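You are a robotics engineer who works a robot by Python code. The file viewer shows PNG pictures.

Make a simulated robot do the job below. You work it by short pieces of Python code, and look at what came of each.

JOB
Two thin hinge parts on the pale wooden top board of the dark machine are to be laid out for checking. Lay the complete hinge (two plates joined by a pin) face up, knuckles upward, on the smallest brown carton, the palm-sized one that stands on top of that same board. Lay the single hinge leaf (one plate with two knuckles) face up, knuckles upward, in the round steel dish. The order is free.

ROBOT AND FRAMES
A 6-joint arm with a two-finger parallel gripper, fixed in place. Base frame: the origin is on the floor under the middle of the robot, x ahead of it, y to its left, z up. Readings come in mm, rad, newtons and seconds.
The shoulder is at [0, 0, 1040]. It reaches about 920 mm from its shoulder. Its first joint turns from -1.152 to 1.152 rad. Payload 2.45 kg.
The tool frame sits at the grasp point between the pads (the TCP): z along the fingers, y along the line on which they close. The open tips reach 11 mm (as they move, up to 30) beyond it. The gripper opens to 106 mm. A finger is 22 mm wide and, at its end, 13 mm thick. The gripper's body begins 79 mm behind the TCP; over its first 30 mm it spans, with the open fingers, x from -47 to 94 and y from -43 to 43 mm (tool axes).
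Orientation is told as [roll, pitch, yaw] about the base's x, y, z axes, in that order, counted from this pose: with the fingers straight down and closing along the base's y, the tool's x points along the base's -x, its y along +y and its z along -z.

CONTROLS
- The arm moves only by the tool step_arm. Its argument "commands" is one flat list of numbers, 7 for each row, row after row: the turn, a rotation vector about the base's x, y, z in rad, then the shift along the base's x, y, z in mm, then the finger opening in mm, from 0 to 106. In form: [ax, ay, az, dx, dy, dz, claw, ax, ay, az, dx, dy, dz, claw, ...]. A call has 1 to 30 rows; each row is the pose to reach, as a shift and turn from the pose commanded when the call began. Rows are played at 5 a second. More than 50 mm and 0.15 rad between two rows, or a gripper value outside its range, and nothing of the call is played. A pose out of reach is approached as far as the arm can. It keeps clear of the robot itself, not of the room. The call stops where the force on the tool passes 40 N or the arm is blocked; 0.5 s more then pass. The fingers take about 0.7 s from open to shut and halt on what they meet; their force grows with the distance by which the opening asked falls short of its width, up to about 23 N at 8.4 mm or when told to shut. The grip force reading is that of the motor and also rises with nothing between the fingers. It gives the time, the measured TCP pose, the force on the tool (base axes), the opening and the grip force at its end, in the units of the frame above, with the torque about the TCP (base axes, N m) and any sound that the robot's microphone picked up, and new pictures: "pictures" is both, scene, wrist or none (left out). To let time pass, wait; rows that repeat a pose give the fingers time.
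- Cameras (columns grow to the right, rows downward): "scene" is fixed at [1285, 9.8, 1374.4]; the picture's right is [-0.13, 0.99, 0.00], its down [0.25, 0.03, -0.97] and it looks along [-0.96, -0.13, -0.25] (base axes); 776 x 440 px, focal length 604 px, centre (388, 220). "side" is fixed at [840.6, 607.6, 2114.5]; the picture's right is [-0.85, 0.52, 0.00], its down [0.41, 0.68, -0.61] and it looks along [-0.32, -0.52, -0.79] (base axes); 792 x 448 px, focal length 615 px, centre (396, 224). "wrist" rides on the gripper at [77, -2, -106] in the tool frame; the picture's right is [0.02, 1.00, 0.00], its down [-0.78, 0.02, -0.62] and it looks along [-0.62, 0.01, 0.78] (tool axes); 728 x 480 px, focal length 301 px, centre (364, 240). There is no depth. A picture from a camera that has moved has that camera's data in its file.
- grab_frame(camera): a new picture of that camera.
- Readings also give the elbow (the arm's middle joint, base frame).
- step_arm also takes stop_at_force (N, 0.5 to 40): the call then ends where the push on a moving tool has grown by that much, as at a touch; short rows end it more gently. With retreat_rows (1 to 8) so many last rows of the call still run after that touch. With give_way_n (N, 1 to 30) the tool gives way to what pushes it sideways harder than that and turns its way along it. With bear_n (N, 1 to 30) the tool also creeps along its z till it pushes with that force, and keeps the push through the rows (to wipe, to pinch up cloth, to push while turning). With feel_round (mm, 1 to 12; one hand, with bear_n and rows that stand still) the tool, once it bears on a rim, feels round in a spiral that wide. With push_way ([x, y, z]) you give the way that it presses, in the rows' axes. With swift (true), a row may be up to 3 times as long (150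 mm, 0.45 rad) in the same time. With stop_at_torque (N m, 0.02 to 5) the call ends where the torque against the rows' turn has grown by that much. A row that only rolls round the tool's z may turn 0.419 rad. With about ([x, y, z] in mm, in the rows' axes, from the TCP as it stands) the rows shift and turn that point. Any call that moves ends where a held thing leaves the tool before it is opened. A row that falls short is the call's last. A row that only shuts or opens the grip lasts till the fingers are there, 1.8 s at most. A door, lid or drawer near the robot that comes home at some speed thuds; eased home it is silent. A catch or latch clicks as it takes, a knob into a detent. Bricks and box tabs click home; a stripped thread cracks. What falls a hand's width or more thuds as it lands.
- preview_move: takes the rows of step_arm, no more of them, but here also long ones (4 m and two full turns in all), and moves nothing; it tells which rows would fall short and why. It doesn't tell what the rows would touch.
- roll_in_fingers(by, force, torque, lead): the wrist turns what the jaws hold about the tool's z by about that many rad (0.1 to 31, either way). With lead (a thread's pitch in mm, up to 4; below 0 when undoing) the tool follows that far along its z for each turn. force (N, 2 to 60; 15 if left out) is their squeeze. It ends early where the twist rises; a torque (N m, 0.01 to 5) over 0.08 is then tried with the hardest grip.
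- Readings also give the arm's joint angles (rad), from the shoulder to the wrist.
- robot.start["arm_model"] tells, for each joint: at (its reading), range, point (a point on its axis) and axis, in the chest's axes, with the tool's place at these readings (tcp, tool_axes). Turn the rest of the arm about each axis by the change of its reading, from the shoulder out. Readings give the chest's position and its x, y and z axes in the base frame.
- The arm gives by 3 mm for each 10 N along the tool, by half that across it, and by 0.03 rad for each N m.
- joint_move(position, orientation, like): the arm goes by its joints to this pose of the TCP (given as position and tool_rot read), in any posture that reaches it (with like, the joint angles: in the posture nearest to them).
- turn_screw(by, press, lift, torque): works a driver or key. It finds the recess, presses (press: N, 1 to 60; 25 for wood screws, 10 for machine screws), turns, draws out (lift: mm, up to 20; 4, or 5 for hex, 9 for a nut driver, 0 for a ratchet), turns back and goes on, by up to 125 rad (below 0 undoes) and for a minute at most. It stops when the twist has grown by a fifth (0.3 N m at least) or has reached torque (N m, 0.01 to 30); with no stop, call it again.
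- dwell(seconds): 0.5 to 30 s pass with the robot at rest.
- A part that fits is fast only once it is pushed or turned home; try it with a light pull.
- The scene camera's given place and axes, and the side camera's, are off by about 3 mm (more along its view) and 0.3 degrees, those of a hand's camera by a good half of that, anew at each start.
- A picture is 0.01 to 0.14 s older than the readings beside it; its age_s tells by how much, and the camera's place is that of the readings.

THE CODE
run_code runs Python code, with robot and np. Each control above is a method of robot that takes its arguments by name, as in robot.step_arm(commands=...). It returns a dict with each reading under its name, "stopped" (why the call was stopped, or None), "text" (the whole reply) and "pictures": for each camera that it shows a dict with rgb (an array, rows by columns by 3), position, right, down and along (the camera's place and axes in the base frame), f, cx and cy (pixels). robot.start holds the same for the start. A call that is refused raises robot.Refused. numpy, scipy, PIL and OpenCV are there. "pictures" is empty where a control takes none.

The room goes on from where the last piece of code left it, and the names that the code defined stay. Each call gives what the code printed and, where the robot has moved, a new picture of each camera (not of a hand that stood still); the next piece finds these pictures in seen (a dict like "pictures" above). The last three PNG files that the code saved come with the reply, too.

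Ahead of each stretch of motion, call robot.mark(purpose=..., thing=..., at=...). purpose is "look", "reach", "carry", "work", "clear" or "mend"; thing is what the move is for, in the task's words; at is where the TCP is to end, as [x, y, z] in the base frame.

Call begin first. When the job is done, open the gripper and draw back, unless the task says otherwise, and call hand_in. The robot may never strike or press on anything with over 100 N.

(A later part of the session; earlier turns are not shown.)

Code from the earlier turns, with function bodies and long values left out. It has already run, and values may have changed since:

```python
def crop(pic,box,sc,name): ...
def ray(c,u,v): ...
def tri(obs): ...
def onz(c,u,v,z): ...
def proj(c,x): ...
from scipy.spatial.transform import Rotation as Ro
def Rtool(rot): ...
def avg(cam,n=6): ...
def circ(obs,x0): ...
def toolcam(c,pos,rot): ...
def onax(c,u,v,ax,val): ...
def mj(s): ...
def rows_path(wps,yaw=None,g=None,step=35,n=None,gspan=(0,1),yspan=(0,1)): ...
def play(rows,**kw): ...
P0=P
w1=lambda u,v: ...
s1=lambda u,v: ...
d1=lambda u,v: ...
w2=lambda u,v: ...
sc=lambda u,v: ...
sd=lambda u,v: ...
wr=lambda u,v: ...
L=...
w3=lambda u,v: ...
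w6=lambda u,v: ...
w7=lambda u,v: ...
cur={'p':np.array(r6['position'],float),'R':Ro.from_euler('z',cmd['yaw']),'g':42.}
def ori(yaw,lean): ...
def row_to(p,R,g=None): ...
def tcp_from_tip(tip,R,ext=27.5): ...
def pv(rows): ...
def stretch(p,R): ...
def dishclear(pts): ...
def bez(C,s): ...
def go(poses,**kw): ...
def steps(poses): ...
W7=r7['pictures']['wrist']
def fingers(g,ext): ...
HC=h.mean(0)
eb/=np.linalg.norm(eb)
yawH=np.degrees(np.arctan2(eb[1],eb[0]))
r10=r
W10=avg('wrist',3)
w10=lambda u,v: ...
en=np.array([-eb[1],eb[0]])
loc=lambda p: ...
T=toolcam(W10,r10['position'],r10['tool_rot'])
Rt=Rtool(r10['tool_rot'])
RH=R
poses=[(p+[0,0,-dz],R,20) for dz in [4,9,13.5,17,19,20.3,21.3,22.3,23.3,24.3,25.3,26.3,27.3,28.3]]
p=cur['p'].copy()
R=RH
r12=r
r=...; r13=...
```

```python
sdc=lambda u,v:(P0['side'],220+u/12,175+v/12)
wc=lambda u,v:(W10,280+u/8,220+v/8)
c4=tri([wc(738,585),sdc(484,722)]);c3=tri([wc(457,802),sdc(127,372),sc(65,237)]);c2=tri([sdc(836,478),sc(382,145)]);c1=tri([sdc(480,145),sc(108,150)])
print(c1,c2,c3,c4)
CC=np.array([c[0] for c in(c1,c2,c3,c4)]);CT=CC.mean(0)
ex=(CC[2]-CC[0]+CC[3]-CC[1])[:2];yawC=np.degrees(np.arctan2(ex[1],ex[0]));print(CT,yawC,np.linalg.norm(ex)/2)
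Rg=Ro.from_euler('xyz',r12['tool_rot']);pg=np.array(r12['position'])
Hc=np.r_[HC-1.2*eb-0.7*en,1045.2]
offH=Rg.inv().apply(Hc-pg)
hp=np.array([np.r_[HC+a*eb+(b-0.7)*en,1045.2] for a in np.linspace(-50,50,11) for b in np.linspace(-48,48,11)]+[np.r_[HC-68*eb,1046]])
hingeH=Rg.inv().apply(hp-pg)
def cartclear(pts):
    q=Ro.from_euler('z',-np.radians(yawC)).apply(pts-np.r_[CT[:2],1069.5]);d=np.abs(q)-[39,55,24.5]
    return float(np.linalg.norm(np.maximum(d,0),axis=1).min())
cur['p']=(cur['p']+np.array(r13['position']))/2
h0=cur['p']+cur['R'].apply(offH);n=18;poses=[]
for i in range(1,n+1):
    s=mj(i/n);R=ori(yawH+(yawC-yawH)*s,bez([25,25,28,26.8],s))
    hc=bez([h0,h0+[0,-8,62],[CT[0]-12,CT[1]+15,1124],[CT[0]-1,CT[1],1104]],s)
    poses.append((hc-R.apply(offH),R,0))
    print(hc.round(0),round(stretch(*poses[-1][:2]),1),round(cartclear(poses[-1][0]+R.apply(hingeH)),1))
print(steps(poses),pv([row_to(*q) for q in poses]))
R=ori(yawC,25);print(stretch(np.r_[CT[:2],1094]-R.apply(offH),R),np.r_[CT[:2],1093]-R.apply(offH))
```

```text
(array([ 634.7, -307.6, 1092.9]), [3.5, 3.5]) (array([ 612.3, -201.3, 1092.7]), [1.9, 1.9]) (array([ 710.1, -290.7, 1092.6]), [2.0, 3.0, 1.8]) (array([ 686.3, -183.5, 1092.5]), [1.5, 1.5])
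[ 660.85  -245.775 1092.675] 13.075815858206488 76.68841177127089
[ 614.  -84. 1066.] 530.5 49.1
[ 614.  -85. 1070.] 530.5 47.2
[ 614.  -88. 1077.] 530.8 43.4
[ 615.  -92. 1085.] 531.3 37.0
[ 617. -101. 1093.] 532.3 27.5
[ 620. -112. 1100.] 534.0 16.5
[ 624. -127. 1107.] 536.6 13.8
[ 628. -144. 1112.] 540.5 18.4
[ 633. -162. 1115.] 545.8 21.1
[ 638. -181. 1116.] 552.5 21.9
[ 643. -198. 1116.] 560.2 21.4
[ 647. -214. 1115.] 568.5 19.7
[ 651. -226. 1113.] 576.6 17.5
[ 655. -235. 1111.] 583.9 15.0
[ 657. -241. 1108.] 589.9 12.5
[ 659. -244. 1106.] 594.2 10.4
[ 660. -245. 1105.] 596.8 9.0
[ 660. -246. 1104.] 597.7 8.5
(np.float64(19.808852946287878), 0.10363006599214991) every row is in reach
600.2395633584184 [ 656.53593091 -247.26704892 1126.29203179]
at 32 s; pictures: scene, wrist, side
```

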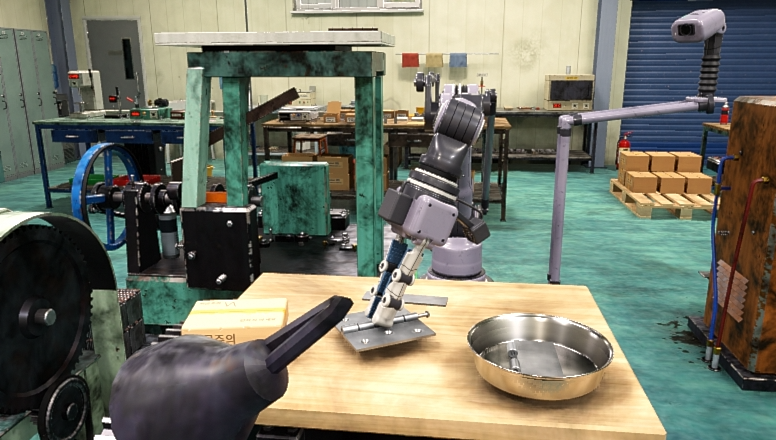

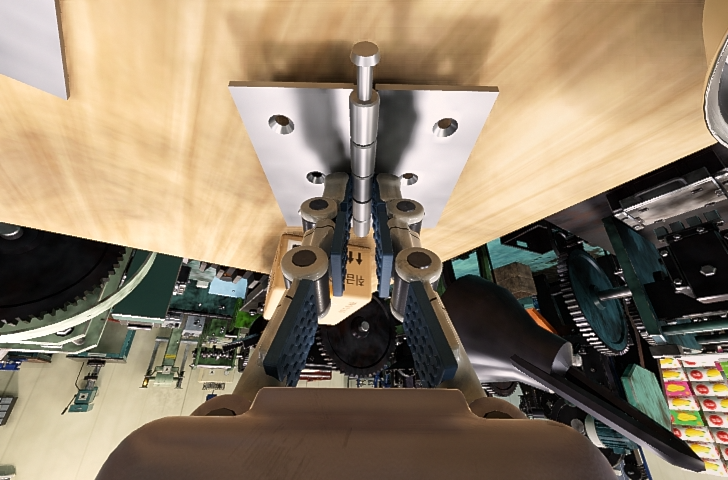

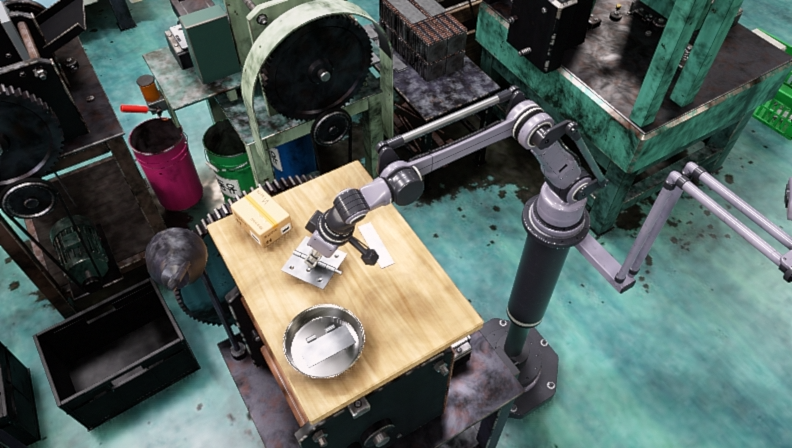

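```python
yawP=12.0;PT=np.array([CT[0]-1.5,CT[1]+0.8]);n=17;poses=[];info=[]
for i in range(1,n+1):
    s=mj(i/n);R=ori(yawH+(yawP-yawH)*s,bez([25,25,28,26.6],s))
    hc=bez([h0,h0+[0,-2,74],[PT[0]-12,PT[1]+15,1126],[PT[0],PT[1],1106]],s)
    poses.append((hc-R.apply(offH),R,0));info.append((stretch(*poses[-1][:2]),cartclear(poses[-1][0]+R.apply(hingeH))))
print(np.array(info).round(0).T);t=pv([row_to(*q) for q in poses]);print(t)
assert t.startswith('every')
robot.mark(purpose="carry",thing="complete hinge",at=[655.0,-246.4,1126.0])
r=go(poses,pictures='both');r14=r
crop(r['pictures']['scene'],(160,250,330,360),7,'a.png')
```

```text
[[531. 531. 532. 534. 535. 538. 541. 545. 551. 558. 567. 575. 583. 589.
  594. 597. 598.]
 [ 49.  48.  44.  37.  27.  20.  22.  26.  27.  26.  24.  21.  18.  15.
   13.  11.  11.]]
every row is in reach
clock: 35.5
position: [654.5, -247.3, 1139.1]
tool_rot: [0.003, -0.468, 0.209]
ft_force: [-0.1, -0.3, -3.3]
wrist_torque: [-0.07, 0.0, 0.01]
finger_gap: 9.9
grip_force: 22.3
joint angles: [0.45, 0.955, 0.0, 1.138, 0.3, 1.21, -0.716]
elbow: [230.7, -111.6, 1221.2]
joints allow a turn about the tool's z of: [3.665, -2.269]
chest position: [-0.1, 0.2, 1039.8]
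chest axes: [[1.0, 0.0, 0.0], [0.0, 1.0, 0.0], [0.0, 0.0, 1.0]]
at 36 s; pictures: scene, wrist, side, a.png
```

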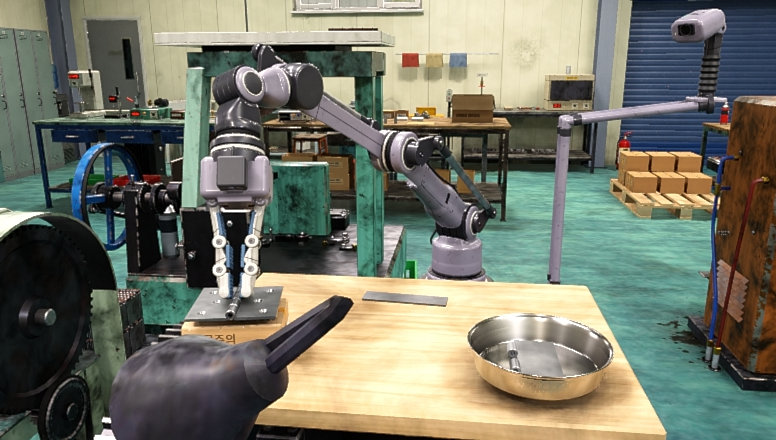

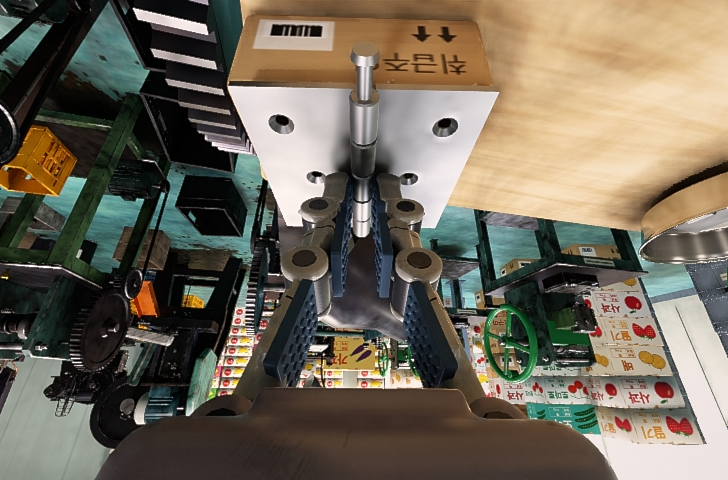

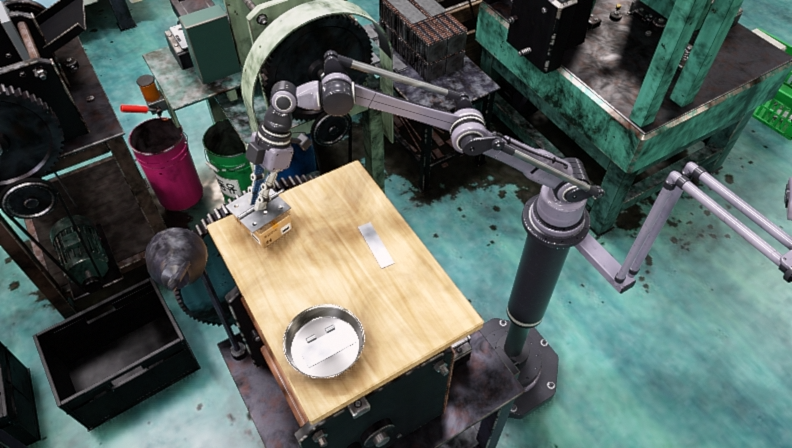

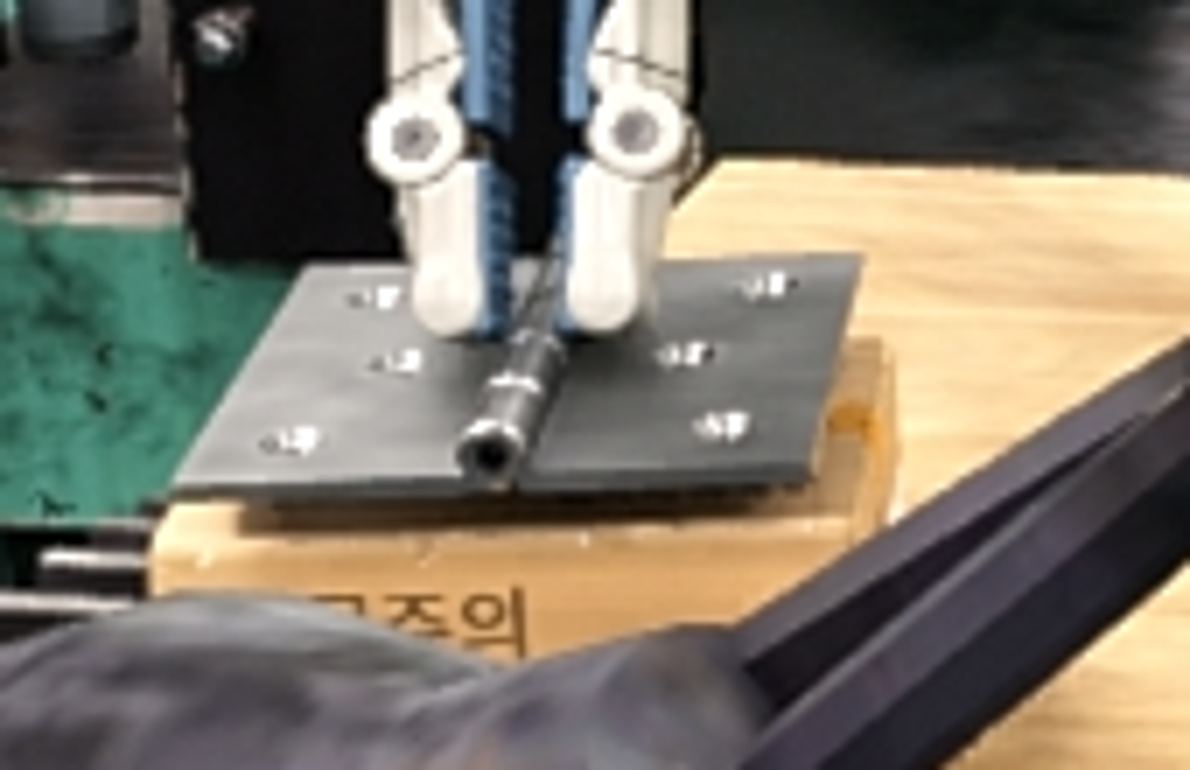

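```python
poses=[]
for z in [1103.5,1100.5,1098,1096.3,1095,1094,1093,1092,1091,1090,1089,1088]:
    R=ori(yawP,np.interp(z,[1095,1106],[25,26.6]));poses.append((np.r_[PT,z]-R.apply(offH),R,0))
t=pv([row_to(*q) for q in poses]);print([round(float(stretch(*q[:2])),1) for q in poses],t)
assert t.startswith('every')
r=go(poses,stop_at_force=4.5,pictures='both');r15=r
crop(r['pictures']['scene'],(160,250,330,360),7,'a.png')
```

```text
[597.8, 598.0, 598.1, 598.2, 598.2, 597.7, 597.3, 596.8, 596.3, 595.8, 595.3, 594.8] every row is in reach
clock: 37.3
position: [656.1, -246.3, 1129.3]
tool_rot: [0.002, -0.435, 0.21]
ft_force: [0.3, 0.5, -2.2]
wrist_torque: [-0.03, 0.02, -0.01]
finger_gap: 9.9
grip_force: 22.3
joint angles: [0.442, 1.035, 0.0, 1.08, 0.276, 1.23, -0.7]
elbow: [240.2, -113.5, 1197.8]
joints allow a turn about the tool's z of: [3.665, -2.269]
chest position: [-0.1, 0.2, 1039.8]
chest axes: [[1.0, 0.0, 0.0], [0.0, 1.0, 0.0], [0.0, 0.0, 1.0]]
stopped in row 7: the force on the tool changed by as much as was asked; the commanded pose now lies on the row's line, as far along as the tool got
at 37 s; pictures: scene, wrist, side, a.png
```

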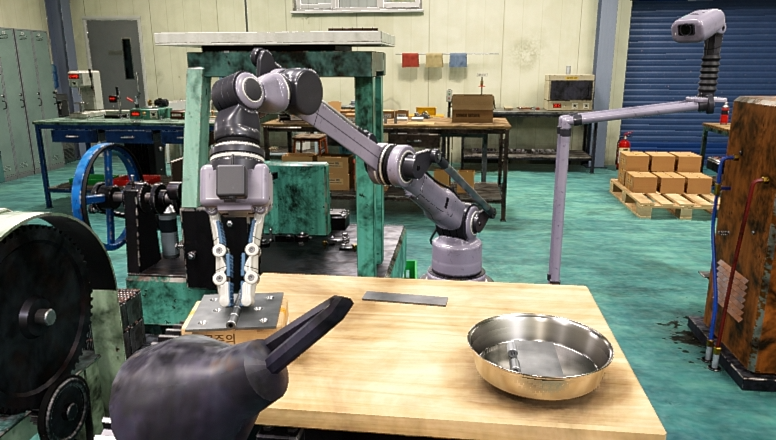

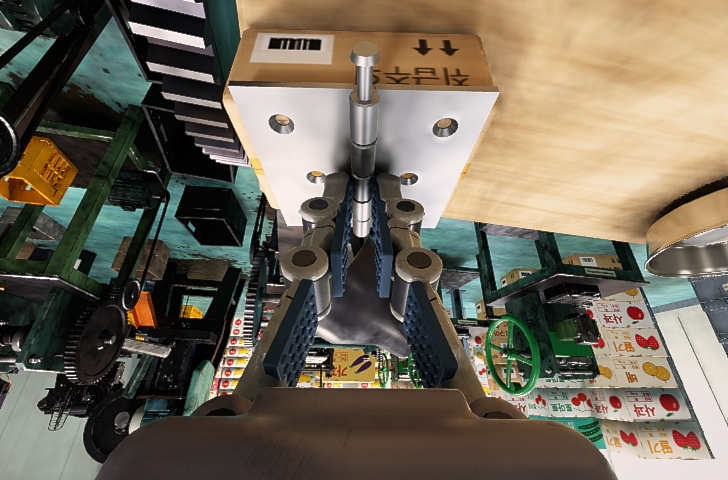

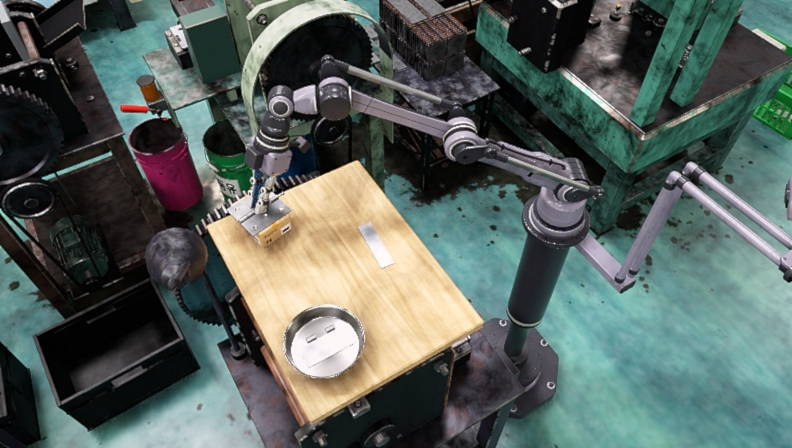

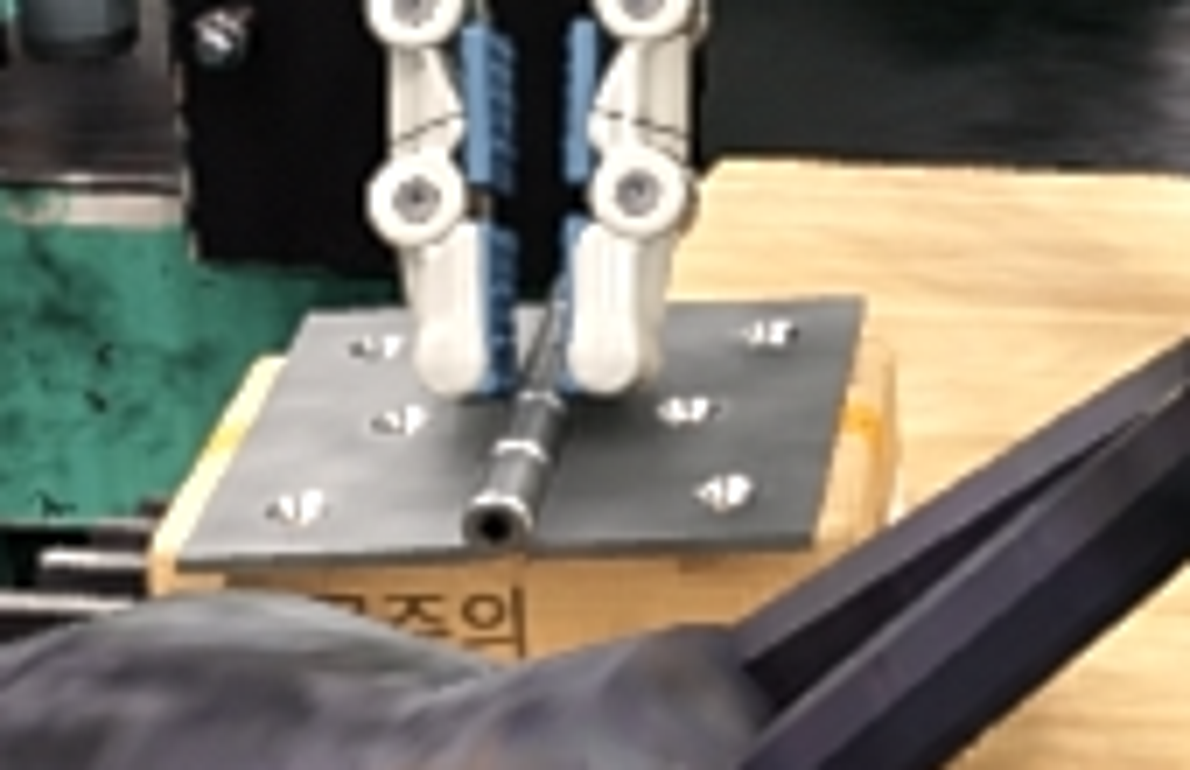

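```python
p=cur['p'].copy();R=cur['R'];e=np.array([np.cos(np.radians(12)),np.sin(np.radians(12)),0])
end=np.array([550,-235,1225.])
poses=[(p+[0,0,-0.6],R,9),(p+[0,0,-0.6],R,17),(p+[0,0,-0.3],R,26)]
n=9;back=[(bez([p,p-32*e+[0,0,38],end],mj(i/n)),R,26+44*mj(i/n)) for i in range(1,n+1)]
t=pv([row_to(*q) for q in poses+back]);print([round(float(stretch(*q[:2])),1) for q in back],t)
assert t.startswith('every')
robot.mark(purpose="clear",thing="complete hinge",at=end.tolist())
r=go(poses)
assert r['finger_gap']>20
r=go(back,pictures='both');r16=r
F={k:avg(k,3) for k in['scene','side']}
crop(F['scene'],(160,250,680,440),3,'a.png')
crop(F['side'],(190,150,500,440),4,'b.png')
```

```text
[599.8, 598.8, 596.6, 593.1, 588.6, 583.8, 579.6, 576.7, 575.6] every row is in reach
clock: 38.7
position: [655.7, -246.0, 1129.2]
tool_rot: [0.001, -0.437, 0.209]
ft_force: [-0.3, 0.0, 2.5]
wrist_torque: [0.03, -0.03, 0.03]
finger_gap: 25.7
grip_force: 0.2
joint angles: [0.442, 0.991, 0.0, 1.127, 0.278, 1.227, -0.7]
elbow: [237.3, -111.8, 1212.8]
joints allow a turn about the tool's z of: [3.665, -2.269]
chest position: [-0.1, 0.2, 1039.8]
chest axes: [[1.0, 0.0, 0.0], [0.0, 1.0, 0.0], [0.0, 0.0, 1.0]]
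clock: 40.9
position: [549.1, -234.4, 1224.6]
tool_rot: [0.001, -0.437, 0.209]
ft_force: [0.5, -0.1, -0.2]
wrist_torque: [0.02, -0.01, 0.04]
finger_gap: 68.7
grip_force: 0.1
joint angles: [0.51, 0.541, 0.0, 1.133, 0.3, 1.244, -0.77]
elbow: [136.9, -76.9, 1309.2]
joints allow a turn about the tool's z of: [3.665, -2.094]
chest position: [-0.1, 0.2, 1039.8]
chest axes: [[1.0, 0.0, 0.0], [0.0, 1.0, 0.0], [0.0, 0.0, 1.0]]
at 41 s; pictures: scene, wrist, side, a.png, b.png
```

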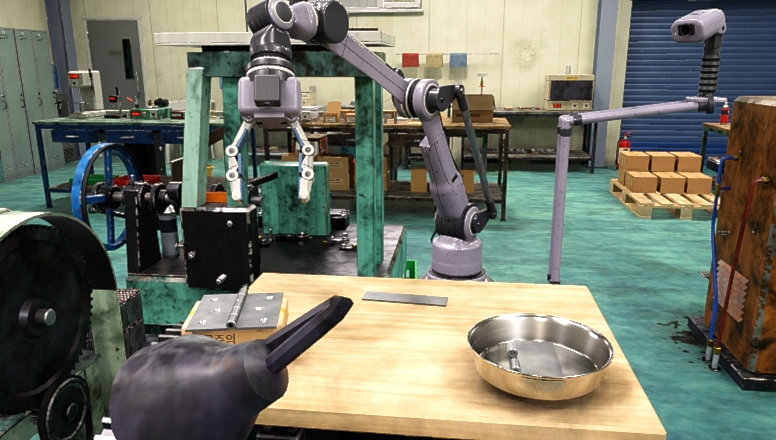

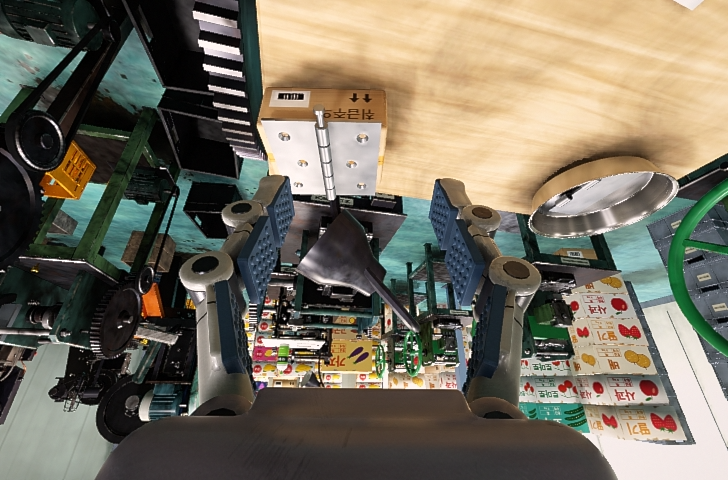

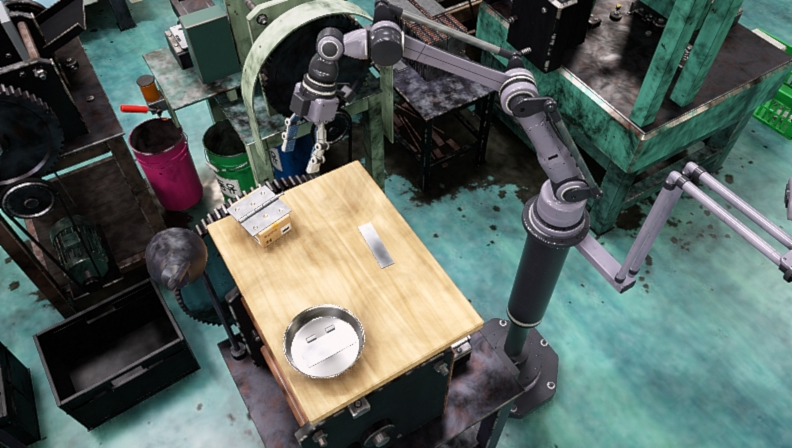

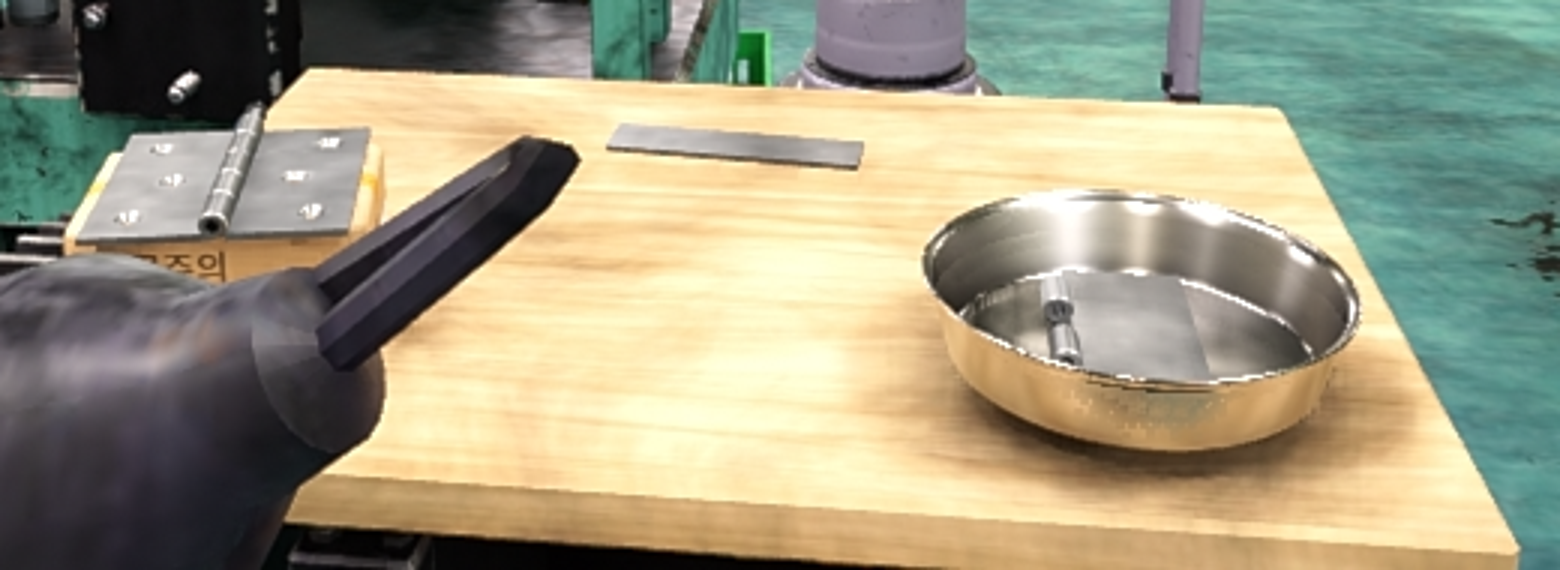

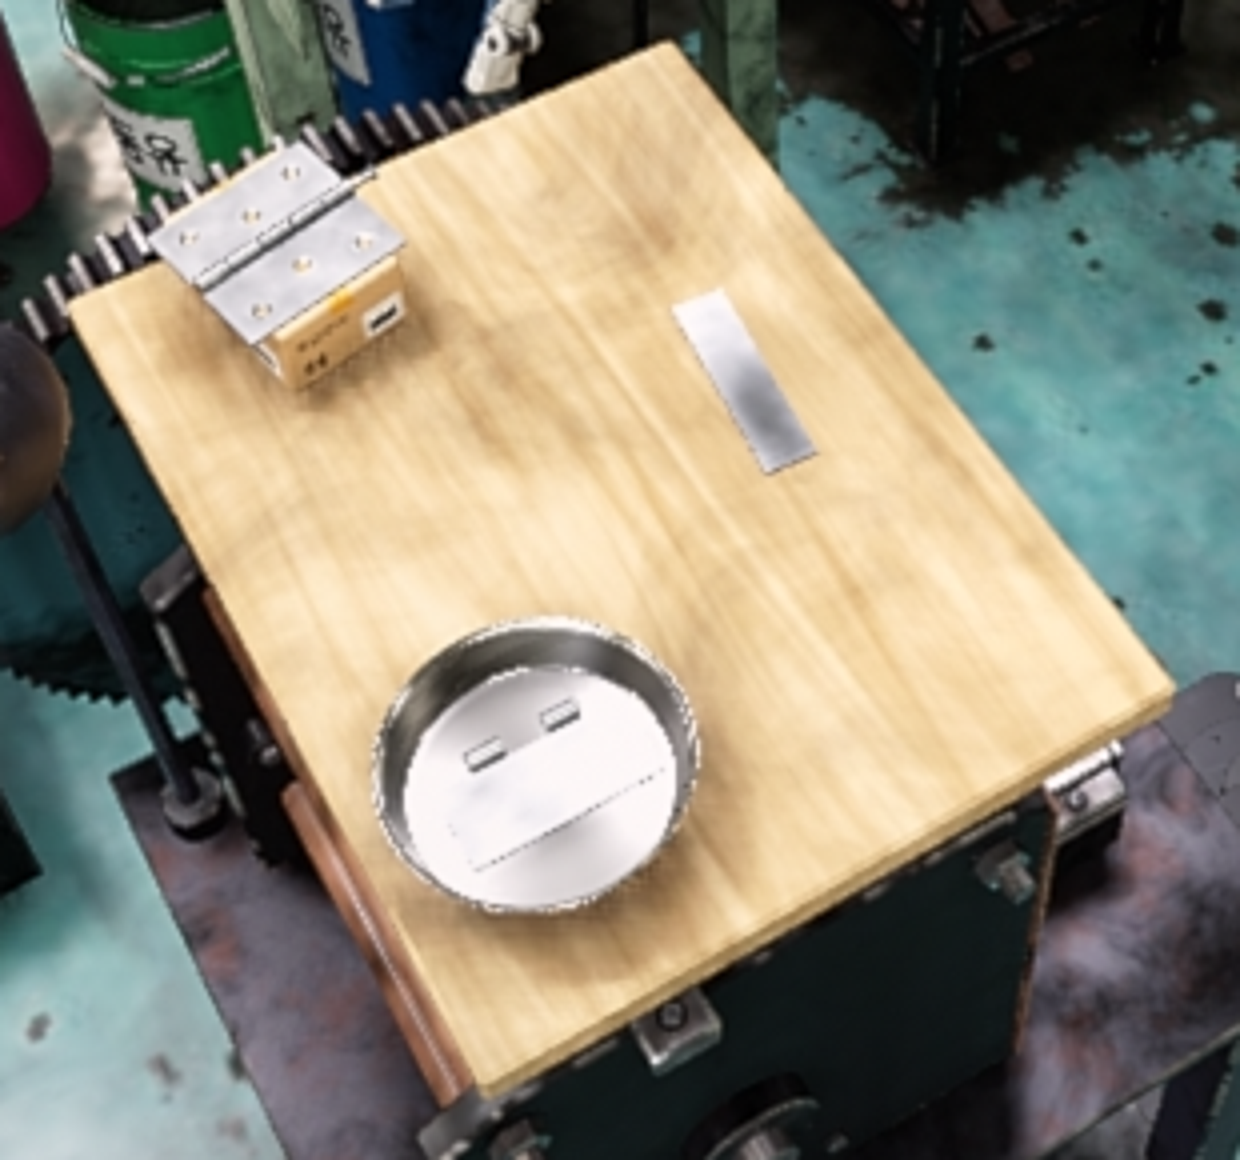

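Request:
hand_in()

```text
Handed in.
```

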